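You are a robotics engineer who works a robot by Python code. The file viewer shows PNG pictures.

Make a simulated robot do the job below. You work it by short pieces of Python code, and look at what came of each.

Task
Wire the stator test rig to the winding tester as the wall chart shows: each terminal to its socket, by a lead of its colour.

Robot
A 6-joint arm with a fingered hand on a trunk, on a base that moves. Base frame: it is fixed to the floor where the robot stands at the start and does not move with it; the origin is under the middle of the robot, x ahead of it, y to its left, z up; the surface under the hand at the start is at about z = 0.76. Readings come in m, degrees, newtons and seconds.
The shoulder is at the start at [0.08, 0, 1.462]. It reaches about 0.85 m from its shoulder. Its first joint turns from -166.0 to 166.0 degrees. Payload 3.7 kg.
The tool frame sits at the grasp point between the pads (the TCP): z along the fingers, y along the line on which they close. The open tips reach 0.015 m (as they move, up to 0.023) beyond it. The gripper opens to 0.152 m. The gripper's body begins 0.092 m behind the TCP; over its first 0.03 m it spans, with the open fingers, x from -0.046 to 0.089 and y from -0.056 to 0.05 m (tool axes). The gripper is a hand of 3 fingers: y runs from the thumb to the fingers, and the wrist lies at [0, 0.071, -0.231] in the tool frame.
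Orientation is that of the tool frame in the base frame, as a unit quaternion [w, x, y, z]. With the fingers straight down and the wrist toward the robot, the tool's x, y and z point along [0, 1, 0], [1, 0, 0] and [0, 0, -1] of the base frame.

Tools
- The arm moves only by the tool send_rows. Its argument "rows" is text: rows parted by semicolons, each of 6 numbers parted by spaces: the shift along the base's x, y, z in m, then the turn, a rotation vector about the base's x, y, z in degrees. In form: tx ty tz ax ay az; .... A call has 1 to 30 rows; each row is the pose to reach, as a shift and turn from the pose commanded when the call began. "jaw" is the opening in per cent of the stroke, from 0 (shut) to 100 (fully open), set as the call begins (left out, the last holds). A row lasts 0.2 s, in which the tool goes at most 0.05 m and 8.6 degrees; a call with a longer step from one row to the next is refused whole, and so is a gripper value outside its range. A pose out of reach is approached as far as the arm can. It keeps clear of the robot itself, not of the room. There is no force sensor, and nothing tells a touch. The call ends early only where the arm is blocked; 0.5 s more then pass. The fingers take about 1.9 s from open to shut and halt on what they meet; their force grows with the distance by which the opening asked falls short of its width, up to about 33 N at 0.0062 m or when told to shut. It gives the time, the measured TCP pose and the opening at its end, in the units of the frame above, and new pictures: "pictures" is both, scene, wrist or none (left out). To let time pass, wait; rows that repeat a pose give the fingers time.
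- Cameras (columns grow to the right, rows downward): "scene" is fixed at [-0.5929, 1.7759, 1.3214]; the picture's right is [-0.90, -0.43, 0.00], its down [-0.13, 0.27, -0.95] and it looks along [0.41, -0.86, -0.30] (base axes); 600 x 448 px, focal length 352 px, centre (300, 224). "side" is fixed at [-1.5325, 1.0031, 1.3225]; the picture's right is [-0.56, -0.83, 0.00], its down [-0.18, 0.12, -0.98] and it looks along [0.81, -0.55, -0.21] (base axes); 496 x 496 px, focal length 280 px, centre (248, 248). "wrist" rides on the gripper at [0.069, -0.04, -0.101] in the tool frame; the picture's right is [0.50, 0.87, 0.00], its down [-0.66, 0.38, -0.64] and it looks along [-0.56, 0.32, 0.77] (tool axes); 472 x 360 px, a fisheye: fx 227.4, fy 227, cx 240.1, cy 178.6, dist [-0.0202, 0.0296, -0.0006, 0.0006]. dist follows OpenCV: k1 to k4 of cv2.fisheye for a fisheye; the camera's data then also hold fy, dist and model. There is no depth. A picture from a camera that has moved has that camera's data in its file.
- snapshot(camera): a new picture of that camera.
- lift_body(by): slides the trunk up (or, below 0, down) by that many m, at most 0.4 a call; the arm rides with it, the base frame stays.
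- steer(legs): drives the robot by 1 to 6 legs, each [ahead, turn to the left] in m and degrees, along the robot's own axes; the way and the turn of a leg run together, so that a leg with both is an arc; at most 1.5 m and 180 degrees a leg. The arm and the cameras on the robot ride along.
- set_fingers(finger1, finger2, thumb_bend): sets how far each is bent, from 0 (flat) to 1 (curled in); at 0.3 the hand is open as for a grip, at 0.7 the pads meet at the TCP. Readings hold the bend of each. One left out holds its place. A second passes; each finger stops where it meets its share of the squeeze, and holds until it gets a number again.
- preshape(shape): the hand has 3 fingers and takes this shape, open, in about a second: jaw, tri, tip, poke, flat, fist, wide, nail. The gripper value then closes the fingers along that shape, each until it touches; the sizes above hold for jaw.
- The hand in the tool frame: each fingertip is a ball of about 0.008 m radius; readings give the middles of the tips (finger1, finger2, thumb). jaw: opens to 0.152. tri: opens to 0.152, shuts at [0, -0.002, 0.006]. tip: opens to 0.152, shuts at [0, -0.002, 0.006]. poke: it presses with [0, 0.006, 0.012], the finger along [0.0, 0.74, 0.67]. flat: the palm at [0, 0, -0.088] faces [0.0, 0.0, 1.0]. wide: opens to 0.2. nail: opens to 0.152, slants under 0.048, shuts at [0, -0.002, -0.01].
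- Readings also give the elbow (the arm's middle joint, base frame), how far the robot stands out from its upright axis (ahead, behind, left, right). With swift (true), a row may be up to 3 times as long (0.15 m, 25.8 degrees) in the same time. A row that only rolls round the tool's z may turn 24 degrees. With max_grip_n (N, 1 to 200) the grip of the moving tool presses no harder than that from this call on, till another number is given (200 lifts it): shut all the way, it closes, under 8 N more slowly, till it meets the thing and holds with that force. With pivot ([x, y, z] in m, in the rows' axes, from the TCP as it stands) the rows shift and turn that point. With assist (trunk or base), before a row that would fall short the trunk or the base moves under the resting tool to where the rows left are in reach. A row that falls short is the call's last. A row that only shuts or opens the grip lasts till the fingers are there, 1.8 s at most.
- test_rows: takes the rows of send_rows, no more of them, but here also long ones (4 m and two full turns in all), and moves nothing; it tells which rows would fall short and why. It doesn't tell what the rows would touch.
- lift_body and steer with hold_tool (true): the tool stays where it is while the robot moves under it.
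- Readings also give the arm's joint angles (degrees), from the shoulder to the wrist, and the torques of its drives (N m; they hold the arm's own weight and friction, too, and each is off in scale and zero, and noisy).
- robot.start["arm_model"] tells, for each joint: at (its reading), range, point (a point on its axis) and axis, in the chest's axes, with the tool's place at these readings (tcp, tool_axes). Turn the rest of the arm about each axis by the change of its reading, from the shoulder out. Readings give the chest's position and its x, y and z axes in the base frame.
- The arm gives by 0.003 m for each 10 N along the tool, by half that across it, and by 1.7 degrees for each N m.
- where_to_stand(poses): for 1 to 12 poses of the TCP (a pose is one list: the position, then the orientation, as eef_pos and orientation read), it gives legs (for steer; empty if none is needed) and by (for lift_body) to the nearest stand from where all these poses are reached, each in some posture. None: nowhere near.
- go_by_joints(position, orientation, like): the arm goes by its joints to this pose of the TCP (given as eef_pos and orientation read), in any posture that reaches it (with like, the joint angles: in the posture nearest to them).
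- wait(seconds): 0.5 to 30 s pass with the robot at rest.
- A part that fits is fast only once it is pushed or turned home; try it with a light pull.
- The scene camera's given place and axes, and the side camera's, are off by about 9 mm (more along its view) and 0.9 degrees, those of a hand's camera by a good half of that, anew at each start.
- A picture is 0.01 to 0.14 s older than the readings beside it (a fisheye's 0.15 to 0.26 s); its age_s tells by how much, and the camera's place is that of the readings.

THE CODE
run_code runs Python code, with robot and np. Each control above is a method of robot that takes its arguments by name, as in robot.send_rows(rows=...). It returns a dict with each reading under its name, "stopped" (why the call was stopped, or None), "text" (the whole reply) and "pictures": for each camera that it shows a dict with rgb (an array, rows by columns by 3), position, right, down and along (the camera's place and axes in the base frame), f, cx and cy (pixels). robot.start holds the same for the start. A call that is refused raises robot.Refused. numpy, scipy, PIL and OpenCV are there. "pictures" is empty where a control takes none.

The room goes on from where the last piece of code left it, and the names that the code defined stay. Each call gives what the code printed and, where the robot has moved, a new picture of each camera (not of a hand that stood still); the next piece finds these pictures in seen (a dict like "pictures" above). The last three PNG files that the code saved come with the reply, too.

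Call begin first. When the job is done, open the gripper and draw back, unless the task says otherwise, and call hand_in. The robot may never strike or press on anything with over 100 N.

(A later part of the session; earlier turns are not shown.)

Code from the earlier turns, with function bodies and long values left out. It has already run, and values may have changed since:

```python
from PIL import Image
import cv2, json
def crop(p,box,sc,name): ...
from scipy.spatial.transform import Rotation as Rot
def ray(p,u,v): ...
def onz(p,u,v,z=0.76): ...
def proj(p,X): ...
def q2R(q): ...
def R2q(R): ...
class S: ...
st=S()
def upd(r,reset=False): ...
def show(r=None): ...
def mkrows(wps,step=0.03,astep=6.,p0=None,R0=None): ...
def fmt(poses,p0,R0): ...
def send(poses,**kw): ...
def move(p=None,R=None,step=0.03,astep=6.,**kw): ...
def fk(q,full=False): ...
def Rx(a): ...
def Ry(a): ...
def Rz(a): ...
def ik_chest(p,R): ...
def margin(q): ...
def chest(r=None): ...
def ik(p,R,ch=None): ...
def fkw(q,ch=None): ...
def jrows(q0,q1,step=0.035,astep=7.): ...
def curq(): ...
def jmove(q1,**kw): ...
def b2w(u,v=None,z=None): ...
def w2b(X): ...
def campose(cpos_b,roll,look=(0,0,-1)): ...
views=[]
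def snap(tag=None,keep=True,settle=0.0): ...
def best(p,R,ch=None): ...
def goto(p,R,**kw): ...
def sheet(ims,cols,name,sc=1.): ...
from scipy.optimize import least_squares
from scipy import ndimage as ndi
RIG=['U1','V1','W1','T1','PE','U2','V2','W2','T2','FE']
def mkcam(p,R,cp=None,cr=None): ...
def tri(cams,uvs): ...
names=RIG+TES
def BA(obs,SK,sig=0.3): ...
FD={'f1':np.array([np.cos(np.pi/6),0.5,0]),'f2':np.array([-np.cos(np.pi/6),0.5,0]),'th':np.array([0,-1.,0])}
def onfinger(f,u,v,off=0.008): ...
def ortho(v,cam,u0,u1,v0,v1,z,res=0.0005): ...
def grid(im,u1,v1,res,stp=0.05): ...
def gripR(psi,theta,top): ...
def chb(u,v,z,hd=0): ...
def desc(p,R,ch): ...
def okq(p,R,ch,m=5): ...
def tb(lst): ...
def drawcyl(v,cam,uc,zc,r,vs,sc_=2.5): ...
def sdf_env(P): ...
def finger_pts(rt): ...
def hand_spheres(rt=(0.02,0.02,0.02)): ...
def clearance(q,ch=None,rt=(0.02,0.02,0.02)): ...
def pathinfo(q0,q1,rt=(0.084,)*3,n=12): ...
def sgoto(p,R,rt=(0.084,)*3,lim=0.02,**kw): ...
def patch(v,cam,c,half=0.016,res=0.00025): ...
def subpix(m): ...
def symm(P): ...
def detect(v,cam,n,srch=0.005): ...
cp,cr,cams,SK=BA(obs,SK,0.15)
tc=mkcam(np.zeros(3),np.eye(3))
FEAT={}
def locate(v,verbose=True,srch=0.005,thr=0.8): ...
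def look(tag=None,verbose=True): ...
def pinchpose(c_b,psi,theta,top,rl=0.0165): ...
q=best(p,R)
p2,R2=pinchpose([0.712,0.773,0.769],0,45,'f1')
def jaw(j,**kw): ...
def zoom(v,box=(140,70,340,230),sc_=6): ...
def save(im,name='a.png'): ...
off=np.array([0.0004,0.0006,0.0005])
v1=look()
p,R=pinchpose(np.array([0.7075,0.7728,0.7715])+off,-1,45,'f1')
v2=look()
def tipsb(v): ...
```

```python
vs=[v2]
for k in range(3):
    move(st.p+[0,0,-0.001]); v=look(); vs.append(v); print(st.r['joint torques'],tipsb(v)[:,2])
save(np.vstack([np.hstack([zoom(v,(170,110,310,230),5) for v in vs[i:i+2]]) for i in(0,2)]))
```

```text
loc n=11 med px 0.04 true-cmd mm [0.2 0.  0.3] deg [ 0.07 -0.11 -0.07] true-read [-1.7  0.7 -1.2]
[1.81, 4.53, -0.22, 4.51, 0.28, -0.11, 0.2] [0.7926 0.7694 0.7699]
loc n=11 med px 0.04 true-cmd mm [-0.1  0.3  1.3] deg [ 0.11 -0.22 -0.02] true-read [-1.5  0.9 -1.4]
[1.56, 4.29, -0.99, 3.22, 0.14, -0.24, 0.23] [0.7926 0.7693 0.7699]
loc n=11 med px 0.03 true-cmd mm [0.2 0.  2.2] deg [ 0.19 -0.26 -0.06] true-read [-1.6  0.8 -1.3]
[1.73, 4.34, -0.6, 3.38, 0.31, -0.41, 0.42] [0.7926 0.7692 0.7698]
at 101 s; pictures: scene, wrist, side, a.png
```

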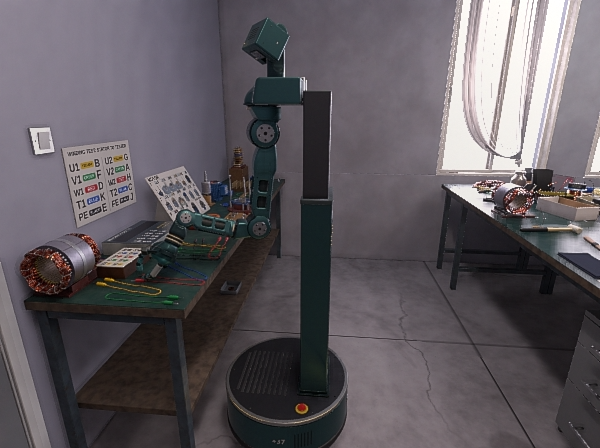

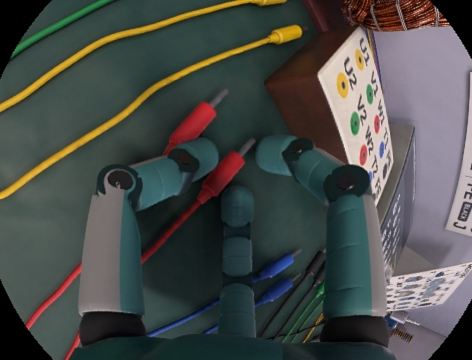

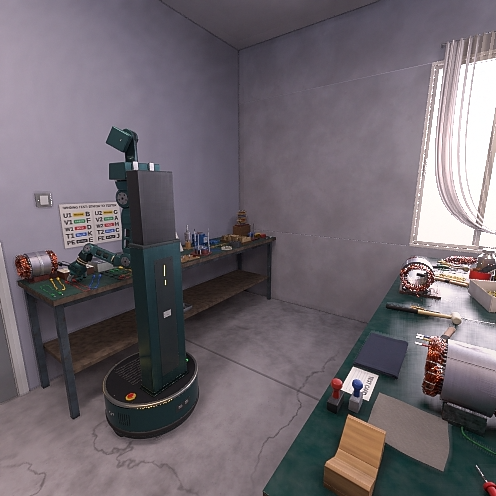

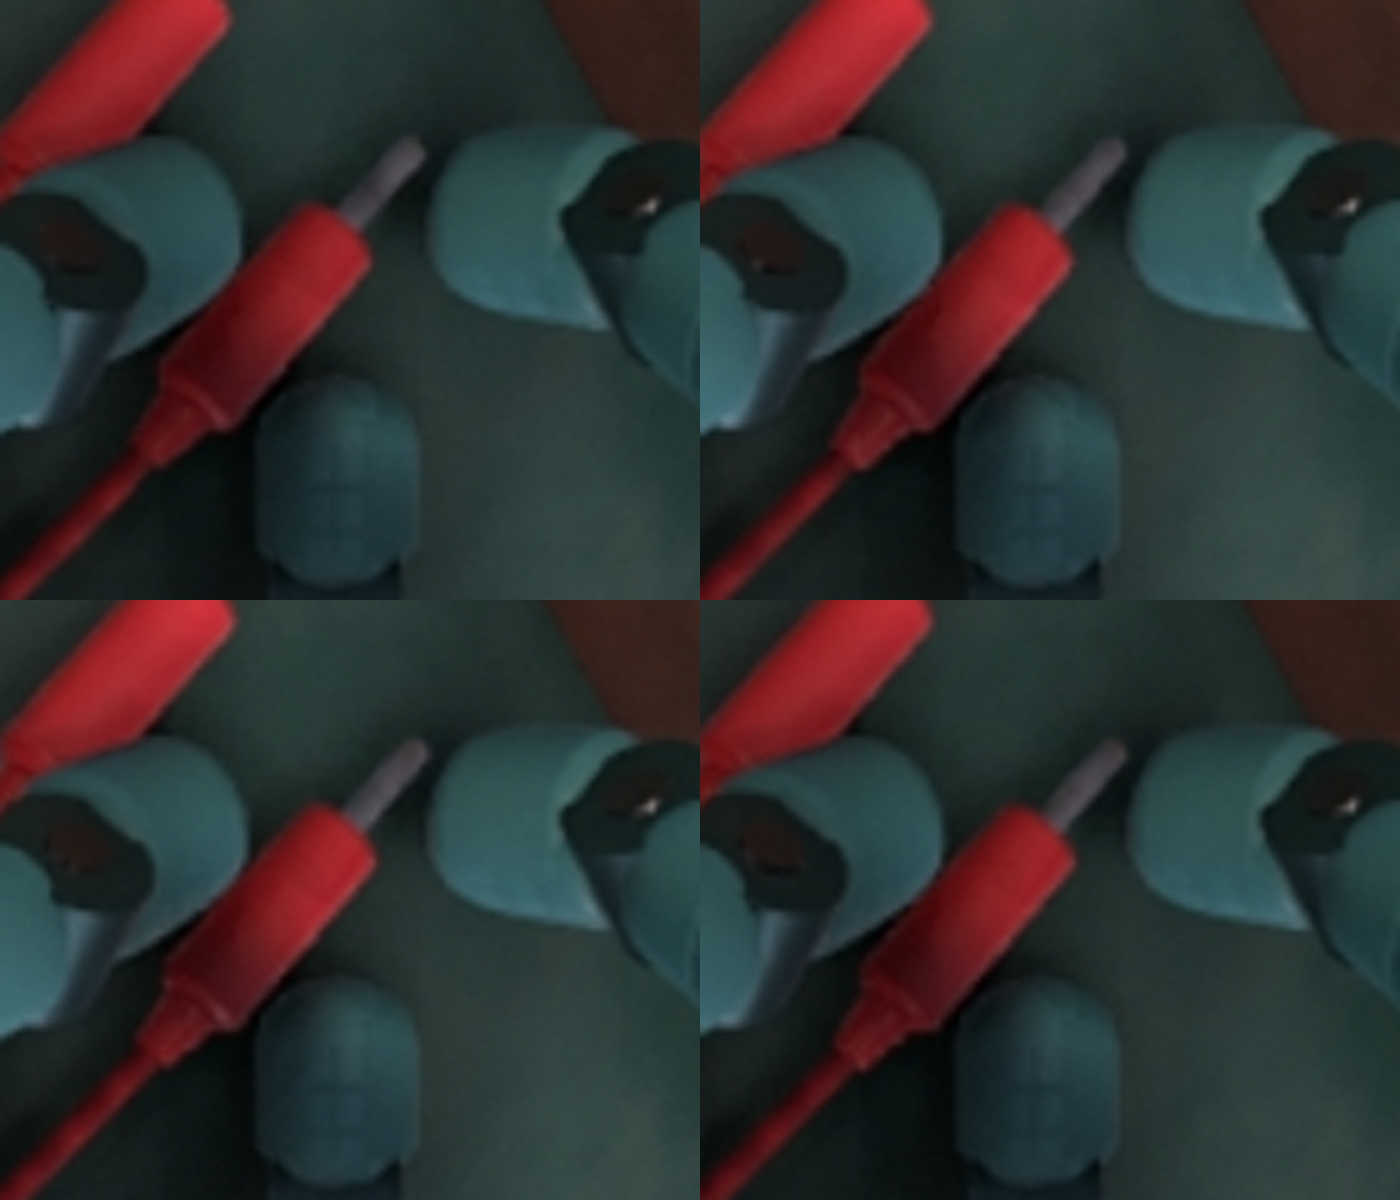

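```python
move(st.p+[0,0,0.0007])
r=jaw(0,max_grip_n=5); v=look(); vs=[v]; print(v['w'],st.r['bend'],v['tips'],tipsb(v))
robot.wait(seconds=1); v=look(); vs.append(v); print(v['w'],st.r['bend'],v['tips'],tipsb(v))
save(np.hstack([zoom(v,(170,110,310,230),5) for v in vs]))
```

```text
loc n=12 med px 0.04 true-cmd mm [ 0.2 -0.3 -0.6] deg [-0.09 -0.03 -0.01] true-read [-0.6  0.2 -0.9]
0.0058 [0.73, 0.68, 0.68] [[0.0037, 0.0013, 0.0025], [-0.0117, 0.0056, 0.0075], [-0.0005, -0.0126, 0.0061]] [[0.7142 0.7737 0.7801]
 [0.7096 0.7623 0.7687]
 [0.7094 0.7837 0.7701]]
loc n=12 med px 0.04 true-cmd mm [ 0.1 -0.2 -0.6] deg [-0.09 -0.03  0.01] true-read [-0.6  0.2 -0.6]
0.0057 [0.73, 0.68, 0.68] [[0.002, 0.0005, 0.0033], [-0.0117, 0.0056, 0.0075], [-0.0005, -0.0126, 0.0061]] [[0.7134 0.7736 0.7783]
 [0.7096 0.7624 0.7687]
 [0.7094 0.7838 0.7701]]
at 105 s; pictures: scene, wrist, side, a.png
```

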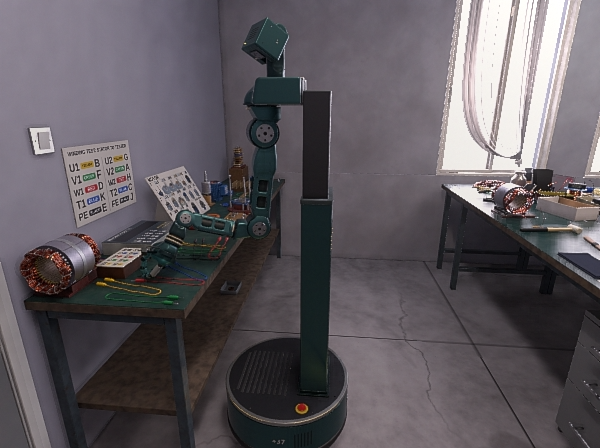

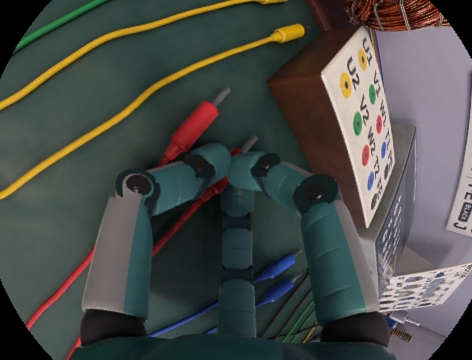

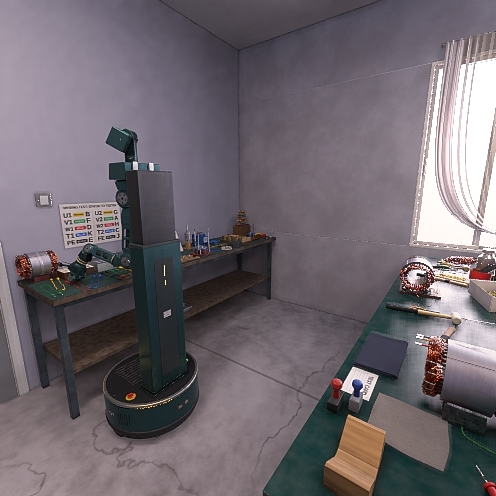

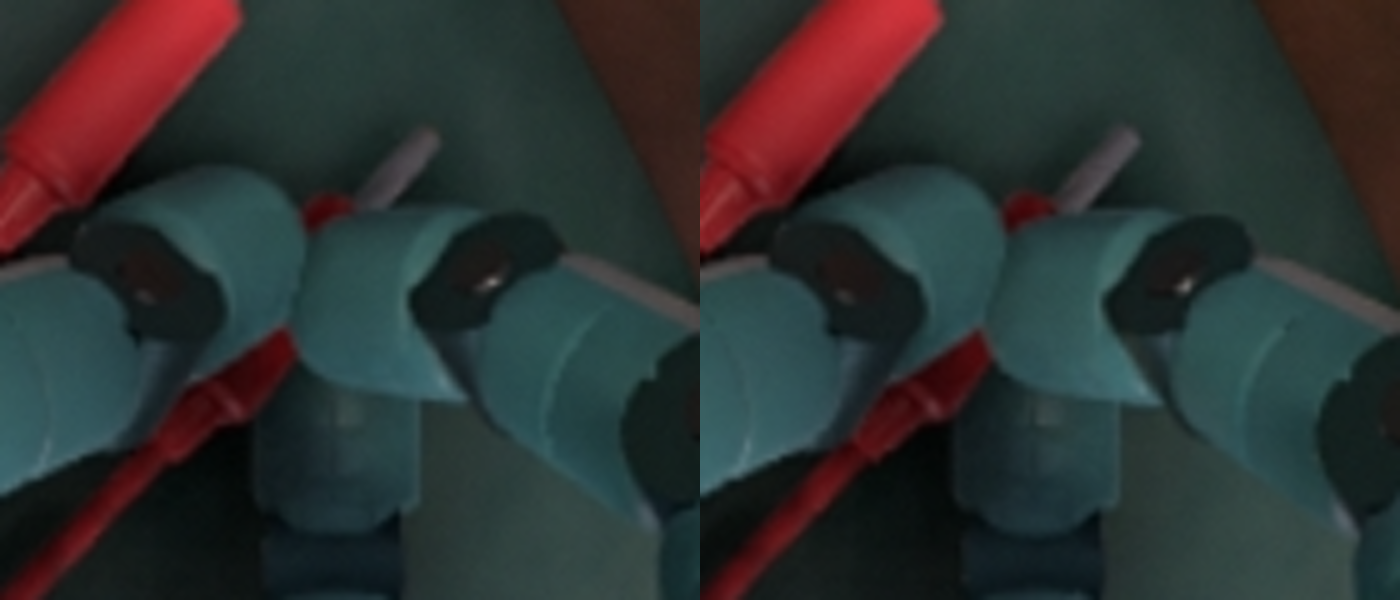

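```python
vs=[]
for dz in (0.005,0.008,0.012,0.02):
    move(st.p+[0,0,dz],step=0.004); v=look(); vs.append(v); print(v['w'],st.r['bend'],v['tips'])
save(np.vstack([np.hstack([zoom(v,(170,110,310,230),5) for v in vs[i:i+2]]) for i in(0,2)]))
```

```text
loc n=14 med px 0.06 true-cmd mm [-0.  -0.1 -1. ] deg [-0.08 -0.05 -0.02] true-read [0.1 0.2 0.7]
0.0057 [0.73, 0.68, 0.68] [[0.002, 0.0005, 0.0033], [-0.0117, 0.0056, 0.0075], [-0.0005, -0.0126, 0.0061]]
loc n=17 med px 0.04 true-cmd mm [-0.1 -0.  -0.9] deg [-0.07 -0.02 -0.01] true-read [-0.8  0.5  0.3]
0.0057 [0.73, 0.68, 0.68] [[0.002, 0.0005, 0.0033], [-0.0117, 0.0056, 0.0075], [-0.0005, -0.0126, 0.0061]]
loc n=18 med px 0.03 true-cmd mm [-0.2  0.   0. ] deg [-0.06 -0.01  0.01] true-read [ 0.8 -0.8 -0.5]
0.0057 [0.73, 0.68, 0.68] [[0.002, 0.0005, 0.0033], [-0.0117, 0.0056, 0.0075], [-0.0005, -0.0126, 0.0061]]
loc n=17 med px 0.04 true-cmd mm [ 0.5 -0.6 -0.8] deg [-0.09 -0.02  0.02] true-read [-0.5  0.2  0. ]
0.0053 [0.73, 0.67, 0.68] [[0.002, 0.0005, 0.0033], [-0.0117, 0.0056, 0.0075], [0.0003, -0.012, 0.006]]
at 111 s; pictures: scene, wrist, side, a.png
```

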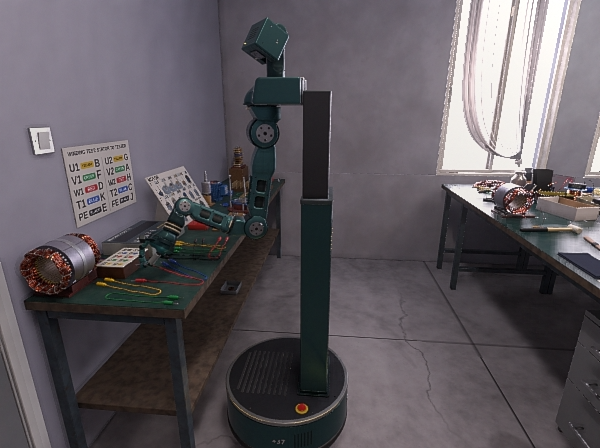

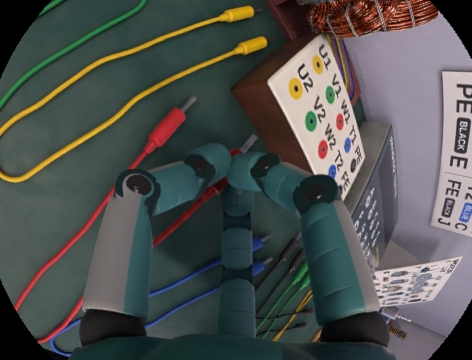

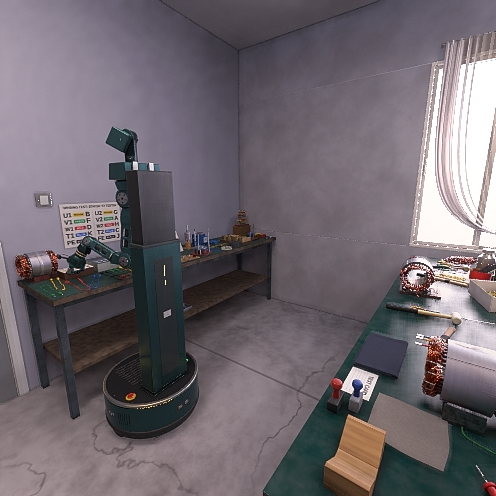

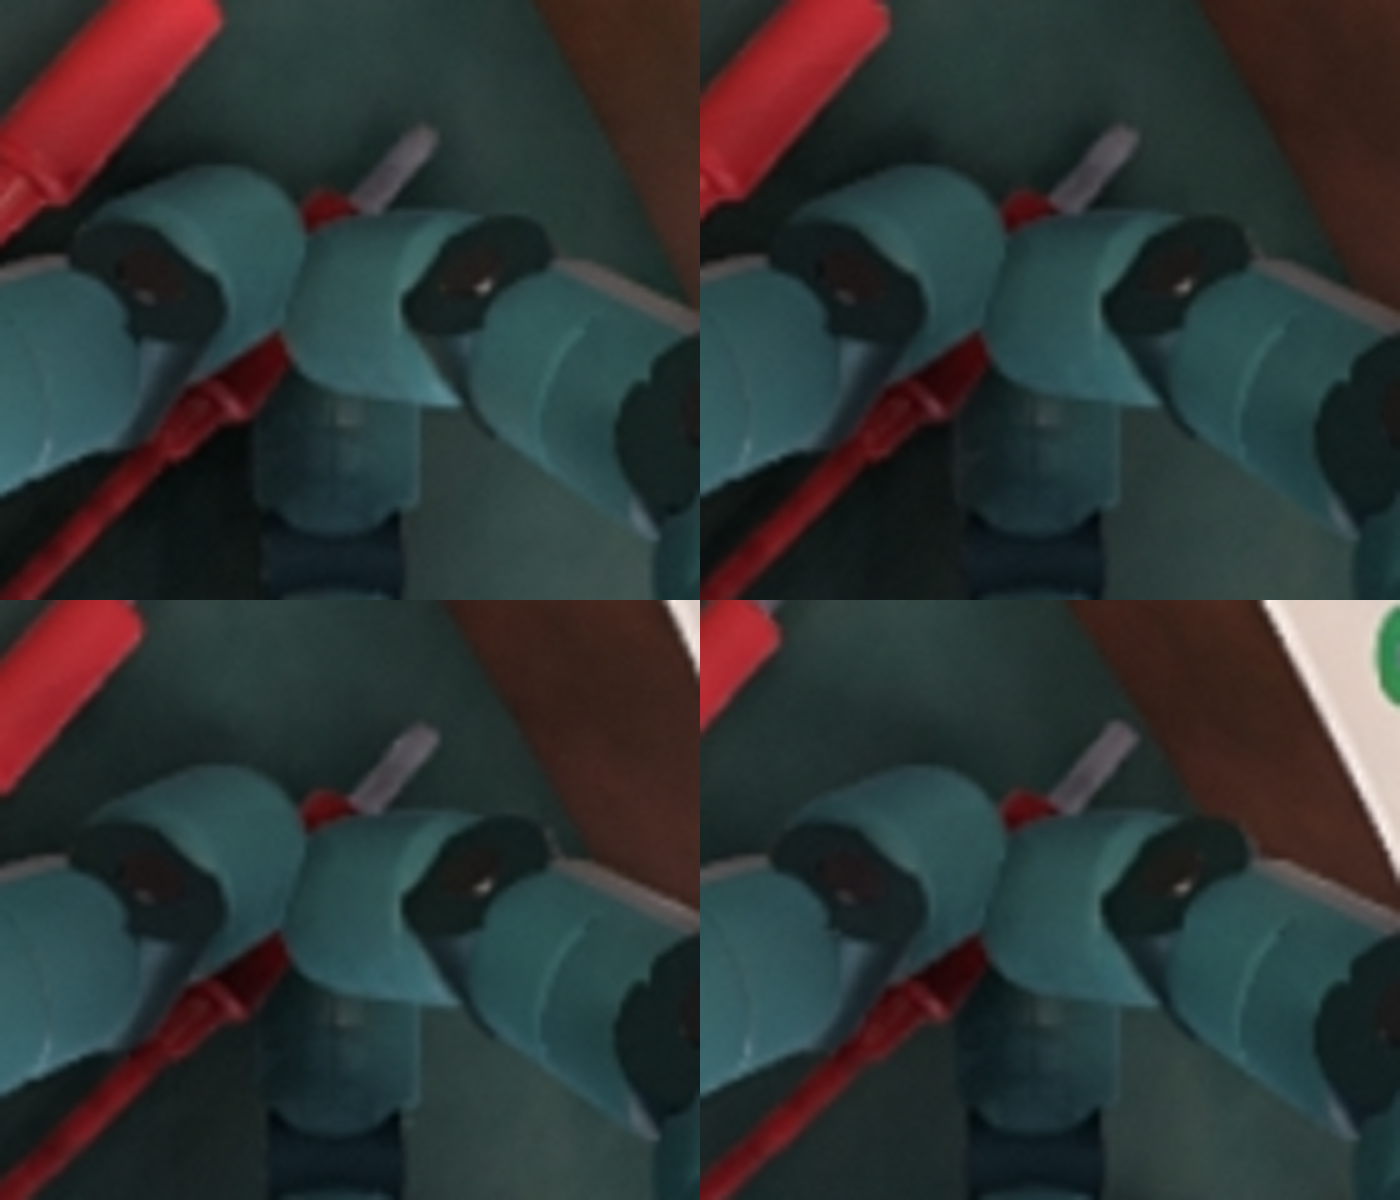

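```python
a=grid(ortho(views[13],views[13]['cam'],0.77,0.89,0.60,0.81,0.8099,0.0003),0.89,0.81,0.0003,0.01)
b=grid(ortho(views[14],views[14]['cam'],0.77,0.89,0.39,0.60,0.8202,0.0003),0.89,0.60,0.0003,0.01)
c=grid(ortho(views[6],cams[6],0.73,0.80,0.39,0.81,0.76,0.0003),0.80,0.81,0.0003,0.01)
save(np.vstack([np.hstack([a,b])[:,:1400],c[:,:1400]]))
for zc in (1.27,1.33,1.39):
    ch=chb(0.221,0.61,zc)
    for th in (0,10,20,30,40):
        print(zc,th,[ (top,v,desc(b2w(0.75,v,0.82),gripR(0,th,top),ch)) for top in('f1','th') for v in(0.77,0.65,0.44)])
```

```text
1.27 0 [('f1', 0.77, '41,-113,85 e67'), ('f1', 0.65, '-'), ('f1', 0.44, '-'), ('th', 0.77, '-14,-78,-159 e94'), ('th', 0.65, '-'), ('th', 0.44, '15,-78,157 e93')]
1.27 10 [('f1', 0.77, '38,-110,83 e81'), ('f1', 0.65, '-'), ('f1', 0.44, '-'), ('th', 0.77, '-20,-70,-155 e100'), ('th', 0.65, '-'), ('th', 0.44, '21,-70,154 e99')]
1.27 20 [('f1', 0.77, '34,-105,80 e92'), ('f1', 0.65, '-'), ('f1', 0.44, '-'), ('th', 0.77, '-27,-60,-150 e104'), ('th', 0.65, '-7,-55,-171 e112'), ('th', 0.44, '29,-60,149 e103')]
1.27 30 [('f1', 0.77, '31,-98,75 e100'), ('f1', 0.65, '36,-108,62 e103'), ('f1', 0.44, '-'), ('th', 0.77, '-39,-49,-140 e105 | 140,49,39 e105'), ('th', 0.65, '-12,-40,-167 e112'), ('th', 0.44, '40,-49,139 e104 | -139,49,-40 e104')]
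1.27 40 [('f1', 0.77, '27,-88,70 e105'), ('f1', 0.65, '35,-99,55 e108'), ('f1', 0.44, '40,-113,28 e91'), ('th', 0.77, '-56,-39,-123 e103 | 123,39,56 e103'), ('th', 0.65, '-22,-24,-157 e110 | 157,24,22 e110'), ('th', 0.44, '58,-40,122 e102 | -121,40,-57 e102')]
1.33 0 [('f1', 0.77, '38,-103,76 e55'), ('f1', 0.65, '36,-113,66 e59'), ('f1', 0.44, '22,-108,35 e22'), ('th', 0.77, '-15,-67,-155 e84'), ('th', 0.65, '-'), ('th', 0.44, '16,-67,154 e83')]
1.33 10 [('f1', 0.77, '36,-100,76 e71'), ('f1', 0.65, '35,-110,64 e74'), ('f1', 0.44, '-'), ('th', 0.77, '-22,-58,-150 e90'), ('th', 0.65, '-'), ('th', 0.44, '23,-58,149 e89')]
1.33 20 [('f1', 0.77, '33,-95,73 e82'), ('f1', 0.65, '35,-105,60 e85'), ('f1', 0.44, '30,-114,32 e66'), ('th', 0.77, '-32,-49,-142 e93 | 147,49,37 e93'), ('th', 0.65, '-9,-43,-169 e101'), ('th', 0.44, '33,-49,141 e92 | -146,49,-38 e92')]
1.33 30 [('f1', 0.77, '30,-87,69 e90'), ('f1', 0.65, '34,-98,54 e93'), ('f1', 0.44, '33,-109,27 e75'), ('th', 0.77, '-48,-39,-127 e93 | 131,39,52 e93'), ('th', 0.65, '-16,-28,-162 e100 | 163,28,17 e100'), ('th', 0.44, '49,-40,126 e92 | -130,40,-53 e92')]
1.33 40 [('f1', 0.77, '28,-77,64 e95'), ('f1', 0.65, '34,-88,47 e98'), ('f1', 0.44, '37,-103,20 e80'), ('th', 0.77, '-72,-34,-104 e89 | 107,34,75 e89'), ('th', 0.65, '-43,-13,-135 e97 | 136,13,44 e97'), ('th', 0.44, '73,-35,103 e88 | -106,35,-76 e88')]
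1.39 0 [('f1', 0.77, '37,-88,65 e31'), ('f1', 0.65, '33,-99,56 e39'), ('f1', 0.44, '-'), ('th', 0.77, '-17,-54,-151 e71 | 162,54,28 e71'), ('th', 0.65, '-'), ('th', 0.44, '18,-54,149 e70 | -161,54,-30 e70')]
1.39 10 [('f1', 0.77, '35,-89,67 e56'), ('f1', 0.65, '33,-99,56 e60'), ('f1', 0.44, '24,-97,26 e26'), ('th', 0.77, '-26,-46,-144 e77 | 153,46,35 e77'), ('th', 0.65, '-7,-43,-170 e85'), ('th', 0.44, '27,-47,142 e76 | -152,47,-37 e76')]
1.39 20 [('f1', 0.77, '33,-84,66 e69'), ('f1', 0.65, '33,-95,52 e72'), ('f1', 0.44, '28,-101,24 e50'), ('th', 0.77, '-40,-38,-131 e79 | 139,38,48 e79'), ('th', 0.65, '-13,-30,-164 e87'), ('th', 0.44, '42,-39,129 e78 | -137,39,-50 e78')]
1.39 30 [('f1', 0.77, '31,-76,62 e77'), ('f1', 0.65, '34,-87,47 e80'), ('f1', 0.44, '32,-98,19 e60'), ('th', 0.77, '-63,-32,-108 e78 | 116,32,71 e78'), ('th', 0.65, '-29,-15,-148 e86 | 150,15,31 e86'), ('th', 0.44, '64,-33,107 e77 | -115,33,-72 e77')]
1.39 40 [('f1', 0.77, '30,-66,57 e81'), ('f1', 0.65, '35,-77,40 e84'), ('f1', 0.44, '36,-92,11 e65'), ('th', 0.77, '-94,-32,-78 e72 | 85,32,101 e72'), ('th', 0.65, '-111,-9,-67 e81 | 68,9,112 e81'), ('th', 0.44, '93,-33,78 e71 | -86,33,-101 e71')]
at 111 s; pictures: a.png
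```

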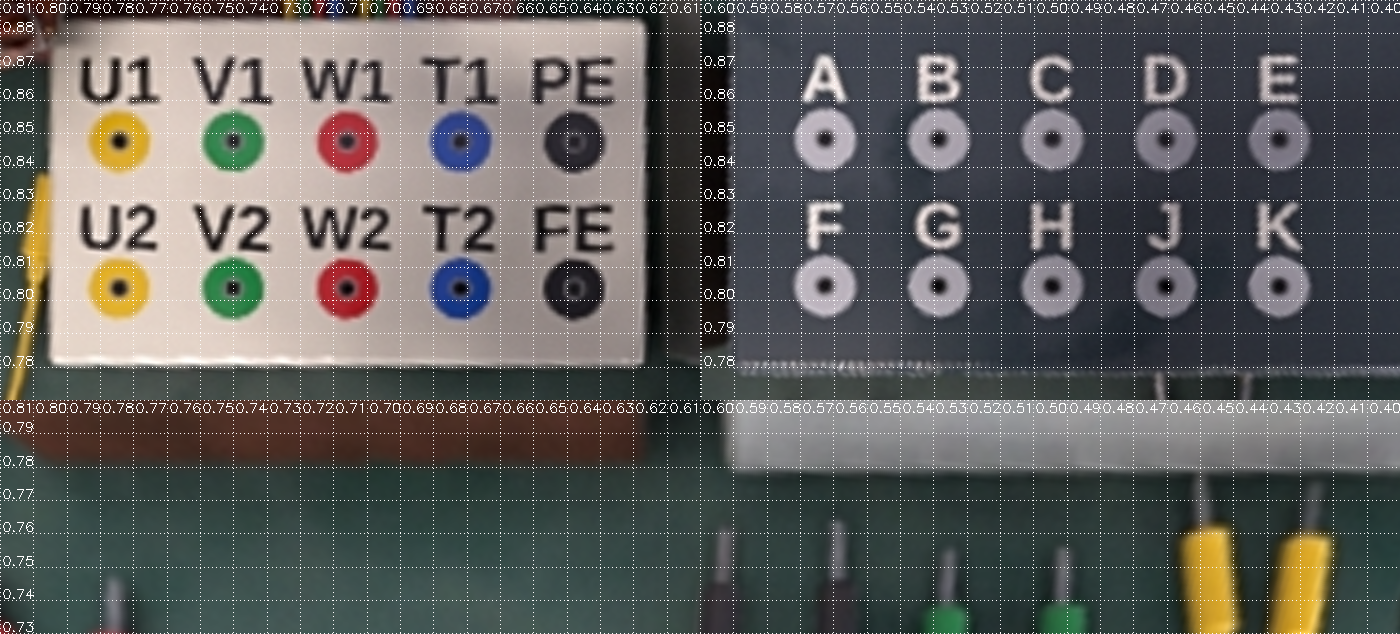

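```python
from scipy.optimize import minimize
PR,PL,NR,NL=0.006,0.030,0.002,0.018
def unit(x): x=np.asarray(x,float); return x/np.linalg.norm(x)
def outline(cam,c,d):
    # c: centre of the body's front face, d: unit toward the pin. gives 3D silhouette points, outward 3D normals, part (0 body, 1 pin)
    e=cam['position']-c; n=unit(np.cross(d,e)); m=np.cross(n,d)  # m: toward the camera
    P=[];N=[];K=[]
    for sg in(1,-1):
        for s_ in np.arange(-0.0285,-0.001,0.0015): P.append(c+d*s_+sg*n*PR); N.append(sg*n); K.append(0)
        for s_ in np.arange(-0.038,-0.0315,0.002): P.append(c+d*s_+sg*n*np.interp(s_,[-0.039,-0.03],[0.0027,0.004])); N.append(sg*n); K.append(0)
    cs=unit(e)@d; sn=np.sqrt(1-cs*cs); s0=0.001+(max(0,-cs)/max(sn,.2))*PR
    for sg in(1,-1):
        for s_ in np.linspace(min(s0,0.013),0.0165,10): P.append(c+d*s_+sg*n*NR); N.append(sg*n); K.append(1)
    f=m if cs<0 else -m
    for a in np.radians([-60,-45,-30,-15,0,15,30,45,60]):
        o=np.cos(a)*f+np.sin(a)*n
        P.append(c+d*(-0.0004)+o*(PR-0.0003)); N.append(o*abs(cs)*np.cos(a)+n*np.sin(a)+d*sn*np.cos(a)); K.append(0)
        if abs(a)>0.7: P.append(c+d*(-PL+0.0003)+(-np.cos(a)*f+np.sin(a)*n)*(PR-0.0003)); N.append(-d+n*np.sin(a)*0.5); K.append(0)
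    for a in np.radians([-40,-20,0,0,20,40]):
        o=np.cos(a)*f+np.sin(a)*n; P.append(c+d*(NL-0.0003)+o*(NR-0.0004)); N.append(d+n*np.sin(a)); K.append(1)
    return np.array(P),np.array(N),np.array(K)
def chroma(rgb):
    x=cv2.GaussianBlur(rgb.astype(np.float32),(0,0),0.6)+4
    return np.log(x[...,0]/x[...,1]),np.log(x[...,2]/x[...,1]),x
def masks(rgb,col):
    a,b,x=chroma(rgb); ramp=lambda t,lo,hi:np.clip((t-lo)/(hi-lo),0,1)
    Rr,G,Bb=x[...,0],x[...,1],x[...,2]
    gray=ramp(a,-0.28,-0.02)*ramp(-a,-0.45,-0.22)*ramp(b,-0.3,-0.1)*ramp(-b,-0.5,-0.3)
    if col=='red': m=ramp(a,-0.2,1.1)
    elif col=='yellow': m=ramp(-b,0.15,1.1)
    elif col=='blue': m=ramp(b,0.05,0.8)
    elif col=='green': m=ramp(-b,0.08,0.45)*ramp(-a,0.2,0.4)
    else: m=gray
    return m.astype(np.float32),gray.astype(np.float32)
def finger_occ(v):
    S_=[]
    for f,tp in zip(('f1','f2','th'),v['tips']):
        tp=np.array(tp); pts=finger_pts(tp@FD[f])
        for k,((a,z),rad) in enumerate(pts):
            X=FD[f]*a+[0,0,z]+(np.array([0,0,tp[2]-0.006]) if k<2 else 0); S_.append(list(X)+[rad+(0.001 if k<2 else 0.0)])
    return np.array(S_)
def visible(cam,P,Sp):
    o=cam['position']; D=P-o; L=np.linalg.norm(D,axis=1); D=D/L[:,None]
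    W=Sp[:,:3]-o; t=D@W.T; d2=(W*W).sum(1)[None]-t*t
    return ~((d2<Sp[:,3][None]**2)&(t<L[:,None]+0.002)).any(1)
def samp(m,uv): return ndi.map_coordinates(m,[uv[:,1],uv[:,0]],order=1,mode='nearest')
def pscore(cam,ms,c,d,Sp,w=1.0,wpin=1.0):
    P,N,K=outline(cam,c,d); uv=proj(cam,P); nn=proj(cam,P+N*0.0005)-uv; nn/=np.linalg.norm(nn,axis=1)[:,None]+1e-9
    vis=visible(cam,P,Sp) if Sp is not None else np.ones(len(P),bool); sc_=0
    for k in(0,1):
        s_=vis&(K==k)
        if s_.any(): sc_+=(wpin if k else 1)*(samp(ms[k],uv[s_]-nn[s_]*w)-samp(ms[k],uv[s_]+nn[s_]*w)).sum()
    return sc_
def overlay(v,cam,c,d,half=40,sc_=7,ctr=None,marks=()):
    ctr=proj(cam,c-d*0.005) if ctr is None else ctr; x0=int(np.clip(ctr[0]-half,0,472-2*half)); y0=int(np.clip(ctr[1]-half,0,360-2*half))
    im=zoom(v,(x0,y0,x0+2*half,y0+2*half),sc_).copy(); im=(255*(im/255.)**0.8).astype(np.uint8)
    P,N,K=outline(cam,c,d)
    for uv in (proj(cam,P)-[x0,y0]+0.5)*sc_-0.5: cv2.circle(im,(int(round(uv[0])),int(round(uv[1]))),1,(255,255,255),-1)
    for mk in marks:
        uv=(np.array(mk)-[x0,y0]+0.5)*sc_-0.5; cv2.drawMarker(im,(int(round(uv[0])),int(round(uv[1]))),(0,255,255),cv2.MARKER_CROSS,12,1)
    return im
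def hdir(psi): return b2w(np.cos(np.radians(psi)),np.sin(np.radians(psi)),0)
def fit_lying(v,col,u,vv,psi,rng=(0.004,6),z=0.766):
    cam=v['cam']; ms=masks(v['rgb'],col); Sp=finger_occ(v); Sp[:,:3]=v['p']+Sp[:,:3]@v['R'].T
    def f(x,w): d=hdir(x[2]); return -pscore(cam,ms,b2w(x[0]/1000,x[1]/1000,z)+d*0.015,d,Sp,w)
    x0=np.array([u*1000-15*np.cos(np.radians(psi)),vv*1000-15*np.sin(np.radians(psi)),psi]); rg=np.random.default_rng(0)
    c=[x0]+[x0+rg.uniform(-1,1,3)*[rng[0]*1000,rng[0]*1000,rng[1]] for i in range(int(150*max(1,rng[0]/0.004)**2))]
    c.sort(key=lambda x:f(x,2.2)); bs=[]
    for x in c[:4]:
        for w in(2.2,1.2): o=minimize(f,x,args=(w,),method='Nelder-Mead',options=dict(initial_simplex=x+np.vstack([np.zeros(3),np.diag([1,1,2.])]),xatol=0.03,fatol=0.02)); x=o.x
        bs.append((o.fun,x))
    sc_,x=min(bs,key=lambda t:t[0]); d=hdir(x[2]); c=b2w(x[0]/1000,x[1]/1000,z)+d*0.015
    return dict(c=c,d=d,psi=x[2],score=-sc_,b=w2b(c),col=col)
ims=[]
for v in views[15:20]:
    o=fit_lying(v,'red',0.7265,0.7728,0); print(o['b'].round(4),round(o['psi'],1),round(o['score'],1)); ims.append(overlay(v,v['cam'],o['c'],o['d'],35,6))
vg=views[23]; print(vg['w'])
held=dict(c=vg['R'].T@(o['c']-vg['p']),d=vg['R'].T@o['d']); print(held)
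ims.append(overlay(views[-1],tc,held['c'],held['d'],35,6))
sheet(ims,3,'a.png')
```

```text
[0.7265 0.7724 0.766 ] 0.9 47.9
[0.726  0.7729 0.766 ] -1.1 54.5
[0.7263 0.7723 0.766 ] 0.5 47.6
[0.7261 0.7725 0.766 ] -0.1 45.0
[0.7262 0.7723 0.766 ] 0.1 46.0
0.0057
{'c': array([0.00184148, 0.00161776, 0.02107712]), 'd': array([0.62164669, 0.33641743, 0.70737452])}
at 111 s; pictures: a.png
```

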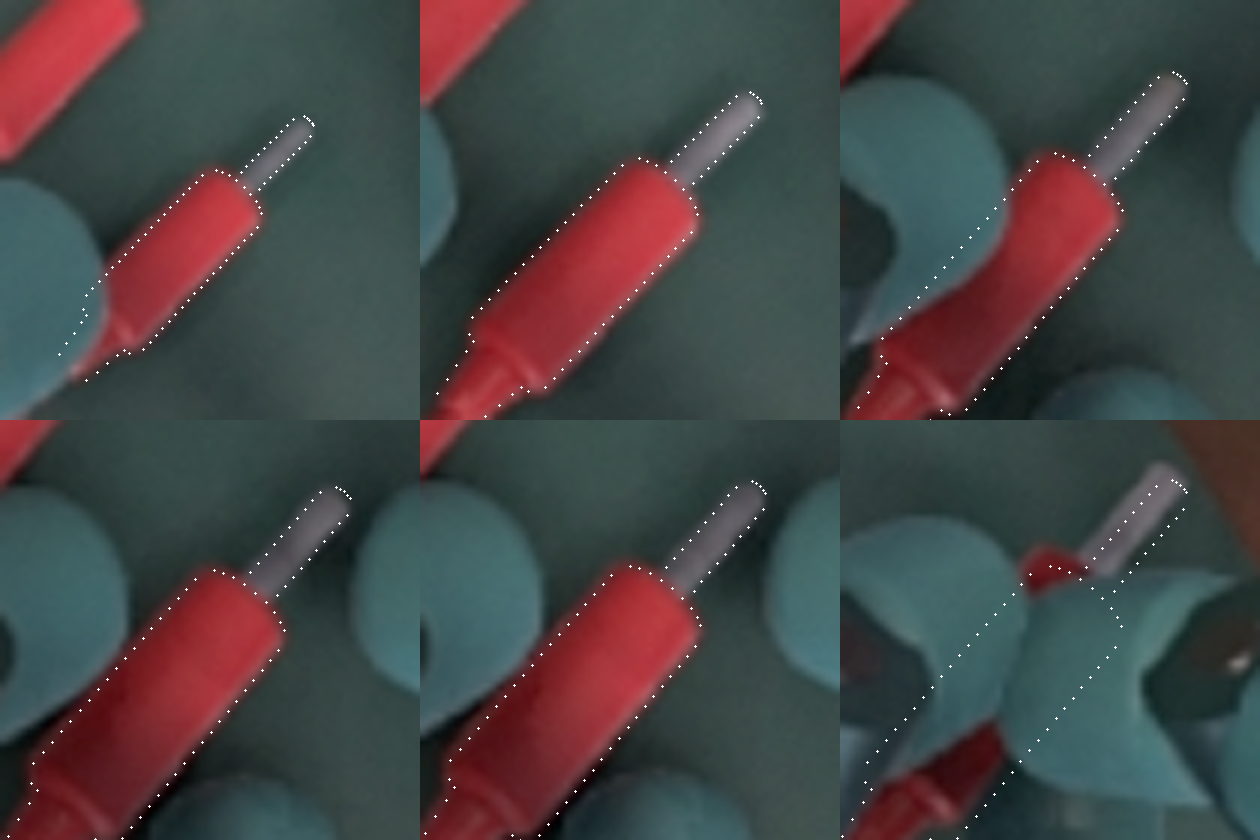

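```python
EZ=np.array([0,0,1.])
def hp2cd(x,top):
    t=FD[top]; l=np.cross(EZ,t); b,g=np.radians(x[3]),np.radians(x[4])
    d=(np.sin(b)*t+np.cos(b)*EZ)*np.cos(g)+l*np.sin(g); P=t*x[0]/1000+l*x[1]/1000+EZ*0.008
    return P+d*x[2]/1000,d,P
def fit_held(v,col,top,x0,sig=(2,0.5,2,10,3),n=150,mean=None):
    ms=masks(v['rgb'],col); Sp=finger_occ(v); x0=np.array(x0,float); sig=np.array(sig,float); mean=x0 if mean is None else np.array(mean,float)
    def f(x,w):
        c,d,P=hp2cd(x,top); return -pscore(tc,ms,c,d,Sp,w)+0.5*(((x-mean)/sig)**2).sum()
    rg=np.random.default_rng(0); c=[x0]+[x0+rg.normal(size=5)*sig for i in range(n)]; c.sort(key=lambda x:f(x,2.5)); bs=[]
    for x in c[:3]:
        for w in(2.5,1.2): o=minimize(f,x,args=(w,),method='Nelder-Mead',options=dict(initial_simplex=x+np.vstack([np.zeros(5),np.diag([1,.5,1,2,1.5])]),xatol=0.03,fatol=0.02)); x=o.x
        bs.append((o.fun,x))
    sc_,x=min(bs,key=lambda t:t[0]); c,d,P=hp2cd(x,top)
    return dict(x=x,c=c,d=d,P=P,tip=c+d*NL,score=-sc_,col=col,top=top)
H=fit_held(views[-1],'red','f1',[-8.5,0,18,45,0]); print(H['x'].round(1),H['score'])
ims=[overlay(views[-1],tc,H['c'],H['d'],40,7,ctr=(235,170))]
def pivpose(H,wall,vv,z,theta,beta,psi=0,push=0.0):
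    # pose with the pin's end on the wall, for the plug turned to beta about the pinch
    x=H['x'].copy(); x[3]=beta; c,d,P=hp2cd(x,H['top']); R=gripR(psi,theta,H['top']); dw=R@d
    al=np.arcsin(-dw[2]); tipw=b2w(wall-(NR-0.0005)*np.sin(al)+push,vv,z)
    return tipw-R@(c+d*NL),R
p,R=pivpose(H,0.7807,0.765,0.79,20,H['x'][3],push=-0.003); print(w2b(p),best(p,R),clearance(best(p,R),rt=(0.003,0.013,0.013)))
pe,Re=pivpose(H,0.7807,0.765,0.79,35,0); print(w2b(pe),best(pe,Re),clearance(best(pe,Re),rt=(0.003,0.013,0.013)))
send(mkrows([(p+b2w(-0.015,0,0.005),R)],0.015,4)); move(p,R,step=0.005)
v=look(); H=fit_held(v,'red','f1',H['x'],mean=[-8.5,0,18,45,0]); print(H['x'].round(1),H['score'],w2b(v['p']+v['R']@H['tip']))
ims.append(overlay(v,tc,H['c'],H['d'],40,7,ctr=(235,170))); sheet(ims,2,'a.png')
```

```text
[-10.1  -0.4  19.5  42.4  -1.5] 27.27394723005318
[0.75051053 0.7636873  0.81829331] [ -12.54081739   22.65726046    0.           93.09071433   35.1392083
 -106.56430697   79.67359388] {'arm': (0.147, 'table'), 'fing': (0.012, 'rig'), 'body': (0.095, 'rig')}
[0.76163086 0.7636873  0.83300137] [-14.13558331  15.23597      0.         103.68021346  29.95194344
 -97.045101    73.23023379] {'arm': (0.138, 'table'), 'fing': (0.015, 'rig'), 'body': (0.104, 'rig')}
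loc n=21 med px 0.05 true-cmd mm [ 0.8 -0.1 -0.2] deg [-0.03 -0.03  0.12] true-read [ 0.1 -1.4 -0.4]
[-9.9 -0.4 20.5 31.5  2.8] 13.899413766769205 [0.7748754  0.76215482 0.7832389 ]
at 115 s; pictures: scene, wrist, side, a.png
```

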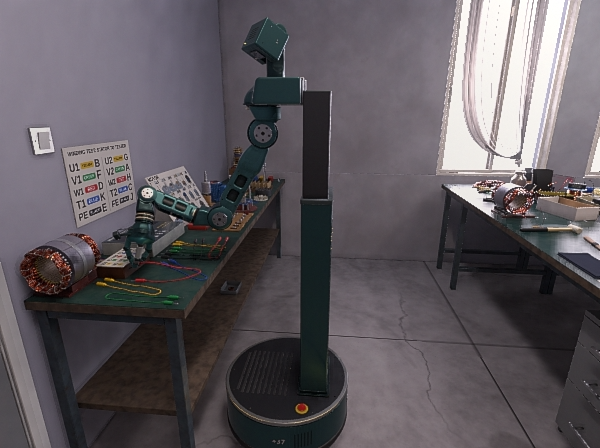

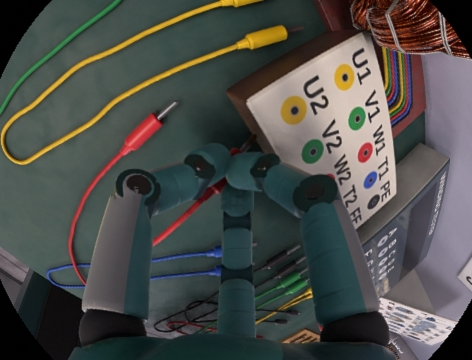

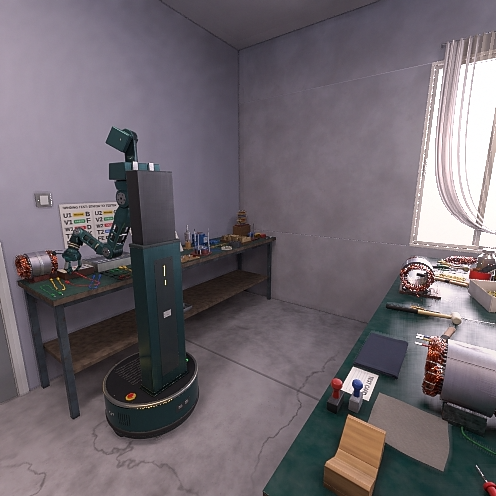

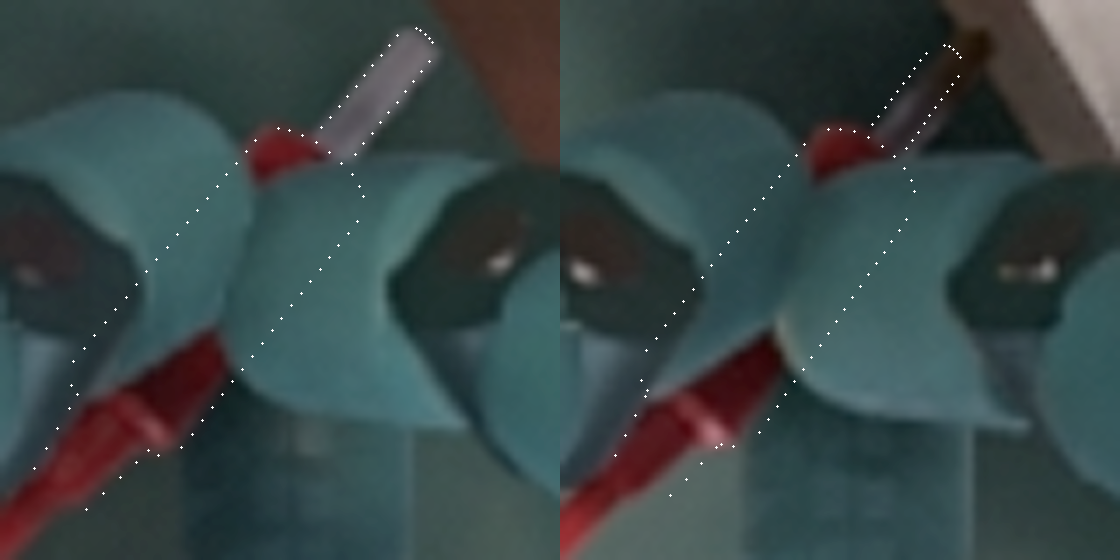

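```python
H=fit_held(views[-2],'red','f1',[-8.5,0,18,45,0]); b0=H['x'][3]; ims=[]
def ppose(f,push=0.0005): return pivpose(H,0.7807,0.765,0.79+0.001*f,20+15*f,b0*(1-f),push=push)
move(*ppose(0,0.0),step=0.002)
for k in range(4):
    send([ppose((k+j/3)/4) for j in(1,2,3)]); v=look(); print(v['tips'],st.r['joint torques'])
    x=H['x'].copy(); x[3]=b0*(1-(k+1)/4); c,d,P=hp2cd(x,'f1'); ims.append(overlay(v,tc,c,d,45,6,ctr=(235,170)))
sheet(ims,2,'a.png')
```

```text
loc n=18 med px 0.07 true-cmd mm [ 0.3 -0.2 -0. ] deg [-0.08 -0.08  0.17] true-read [-1.3 -1.9 -0.1]
[[0.0044, 0.0026, 0.0055], [-0.0084, 0.0049, 0.0077], [0.0003, -0.0091, 0.0067]] [1.64, 11.44, 0.01, 4.53, 0.48, 0.14, 0.09]
loc n=17 med px 0.06 true-cmd mm [ 0.6 -0.  -0.5] deg [-0.24  0.08  0.16] true-read [ 1.   0.2 -0.1]
[[0.0044, 0.0026, 0.0055], [-0.007, 0.004, 0.0079], [0.0009, -0.0091, 0.0067]] [1.57, 11.14, -0.47, 4.59, 0.41, 0.18, 0.11]
loc n=17 med px 0.04 true-cmd mm [ 0.5  0.1 -0.1] deg [-0.35  0.1   0.07] true-read [-0.7 -0.6  0.2]
[[0.0044, 0.0026, 0.0055], [-0.007, 0.004, 0.0079], [0.0009, -0.0091, 0.0067]] [0.73, 11.17, -0.16, 4.77, 0.38, 0.26, 0.12]
loc n=12 med px 0.04 true-cmd mm [ 0.5 -0.2 -0.6] deg [0.02 0.06 0.01] true-read [0.5 0.  0.1]
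[[0.0044, 0.0026, 0.0055], [-0.007, 0.004, 0.0079], [0.0009, -0.0091, 0.0067]] [1.13, 10.23, -0.28, 5.61, 0.32, 0.3, 0.11]
at 121 s; pictures: scene, wrist, side, a.png
```

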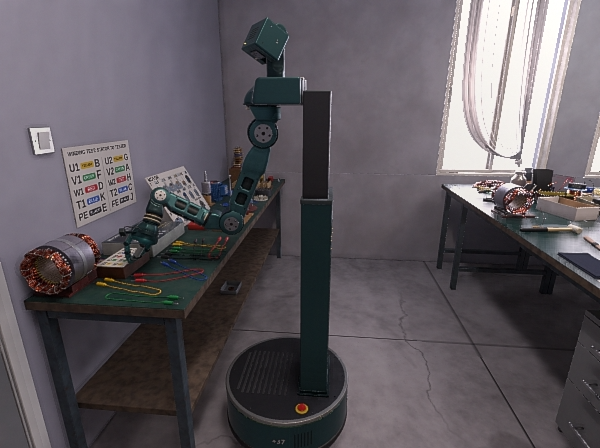

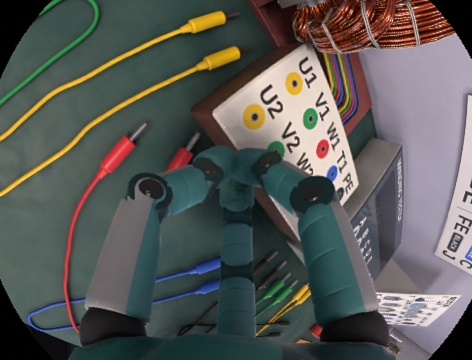

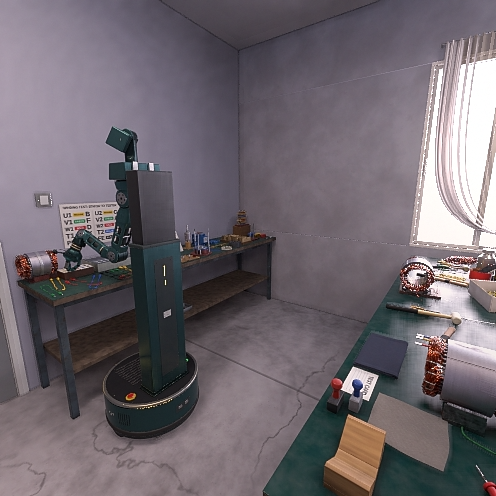

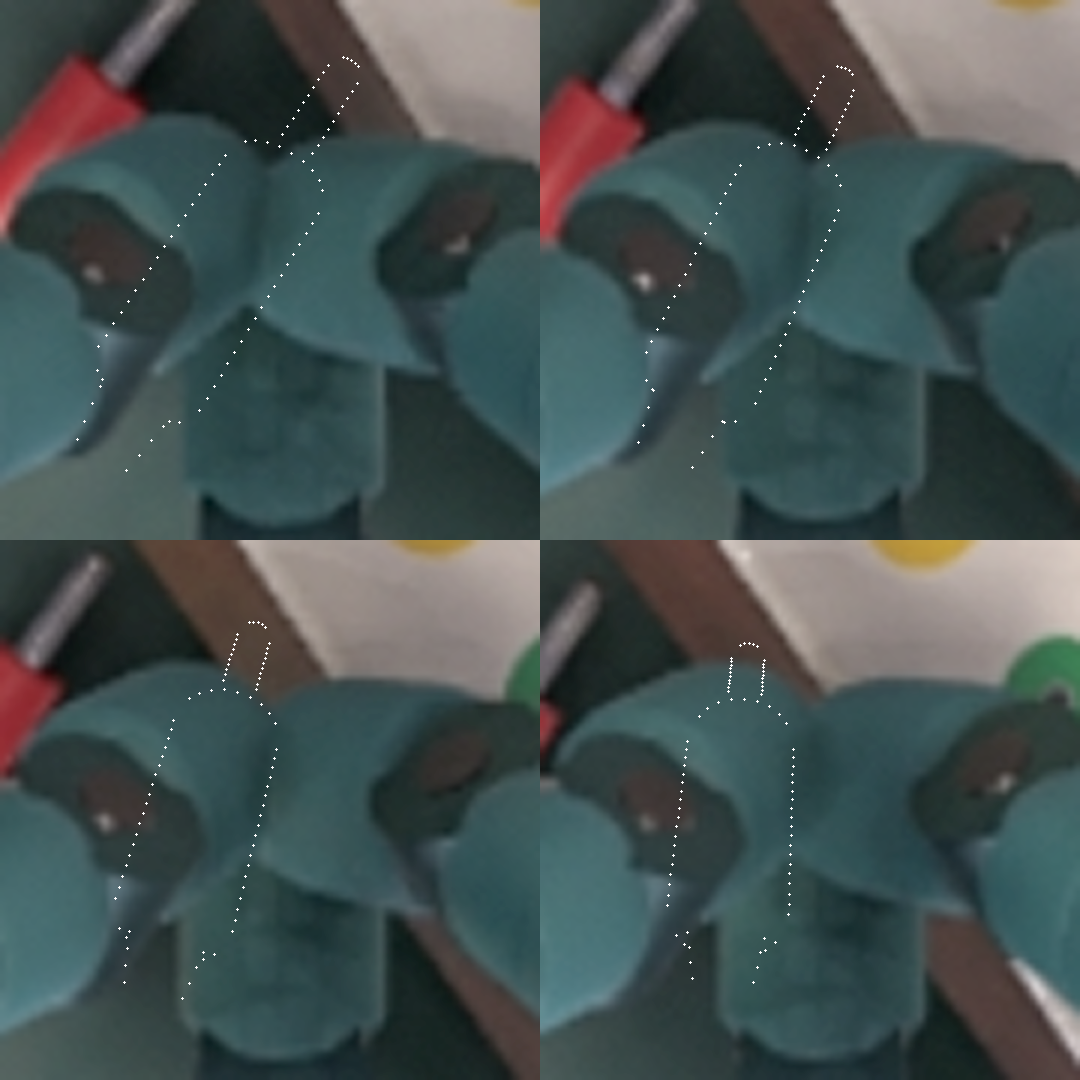

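```python
move(st.p+b2w(-0.03,0,0.04)); jaw(100,max_grip_n=200)
p,R=campose([0.70,0.74,1.03],0); sgoto(p,R); v=look()
def mapview(v,u0=0.47,u1=0.89,v0=0.30,v1=0.98,z=0.764,res=0.0005,name='a.png'):
    im=grid(ortho(v,v['cam'],u0,u1,v0,v1,z,res),u1,v1,res); im=(255*(im/255.)**0.8); save(im,name)
mapview(v,v0=0.5)
for b in (0.6,0.66,0.68,0.70,0.72,0.76,0.8):
    r=robot.set_fingers(finger1=b,finger2=0.5,thumb_bend=0.5); st.r=r; tp=np.array(r['fingertips']); print(b,r['bend'],[(round(t@FD[f],4),round(t[2],4)) for t,f in zip(tp,FD)])
```

```text
loc n=33 med px 0.03 true-cmd mm [ 0.5 -0.4 -0.3] deg [0.06 0.05 0.09] true-read [-1.  -0.2 -0.6]
0.6 [0.59, 0.47, 0.5] [(np.float64(0.0296), np.float64(0.0069)), (np.float64(0.0504), np.float64(0.0075)), (np.float64(0.0478), np.float64(0.0078))]
0.66 [0.66, 0.5, 0.5] [(np.float64(0.016), np.float64(0.0063)), (np.float64(0.0462), np.float64(0.0061)), (np.float64(0.0466), np.float64(0.0054))]
0.68 [0.68, 0.5, 0.5] [(np.float64(0.0118), np.float64(0.0056)), (np.float64(0.0462), np.float64(0.0061)), (np.float64(0.0466), np.float64(0.0054))]
0.7 [0.7, 0.5, 0.5] [(np.float64(0.0082), np.float64(0.0065)), (np.float64(0.0462), np.float64(0.0061)), (np.float64(0.0466), np.float64(0.0054))]
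0.72 [0.72, 0.5, 0.5] [(np.float64(0.0044), np.float64(0.0044)), (np.float64(0.0462), np.float64(0.0061)), (np.float64(0.0466), np.float64(0.0054))]
0.76 [0.76, 0.5, 0.5] [(np.float64(-0.0022), np.float64(-0.0026)), (np.float64(0.0462), np.float64(0.0061)), (np.float64(0.0466), np.float64(0.0054))]
0.8 [0.8, 0.5, 0.5] [(np.float64(-0.0085), np.float64(-0.0097)), (np.float64(0.0462), np.float64(0.0061)), (np.float64(0.0461), np.float64(0.0055))]
at 133 s; pictures: scene, wrist, side, a.png
```

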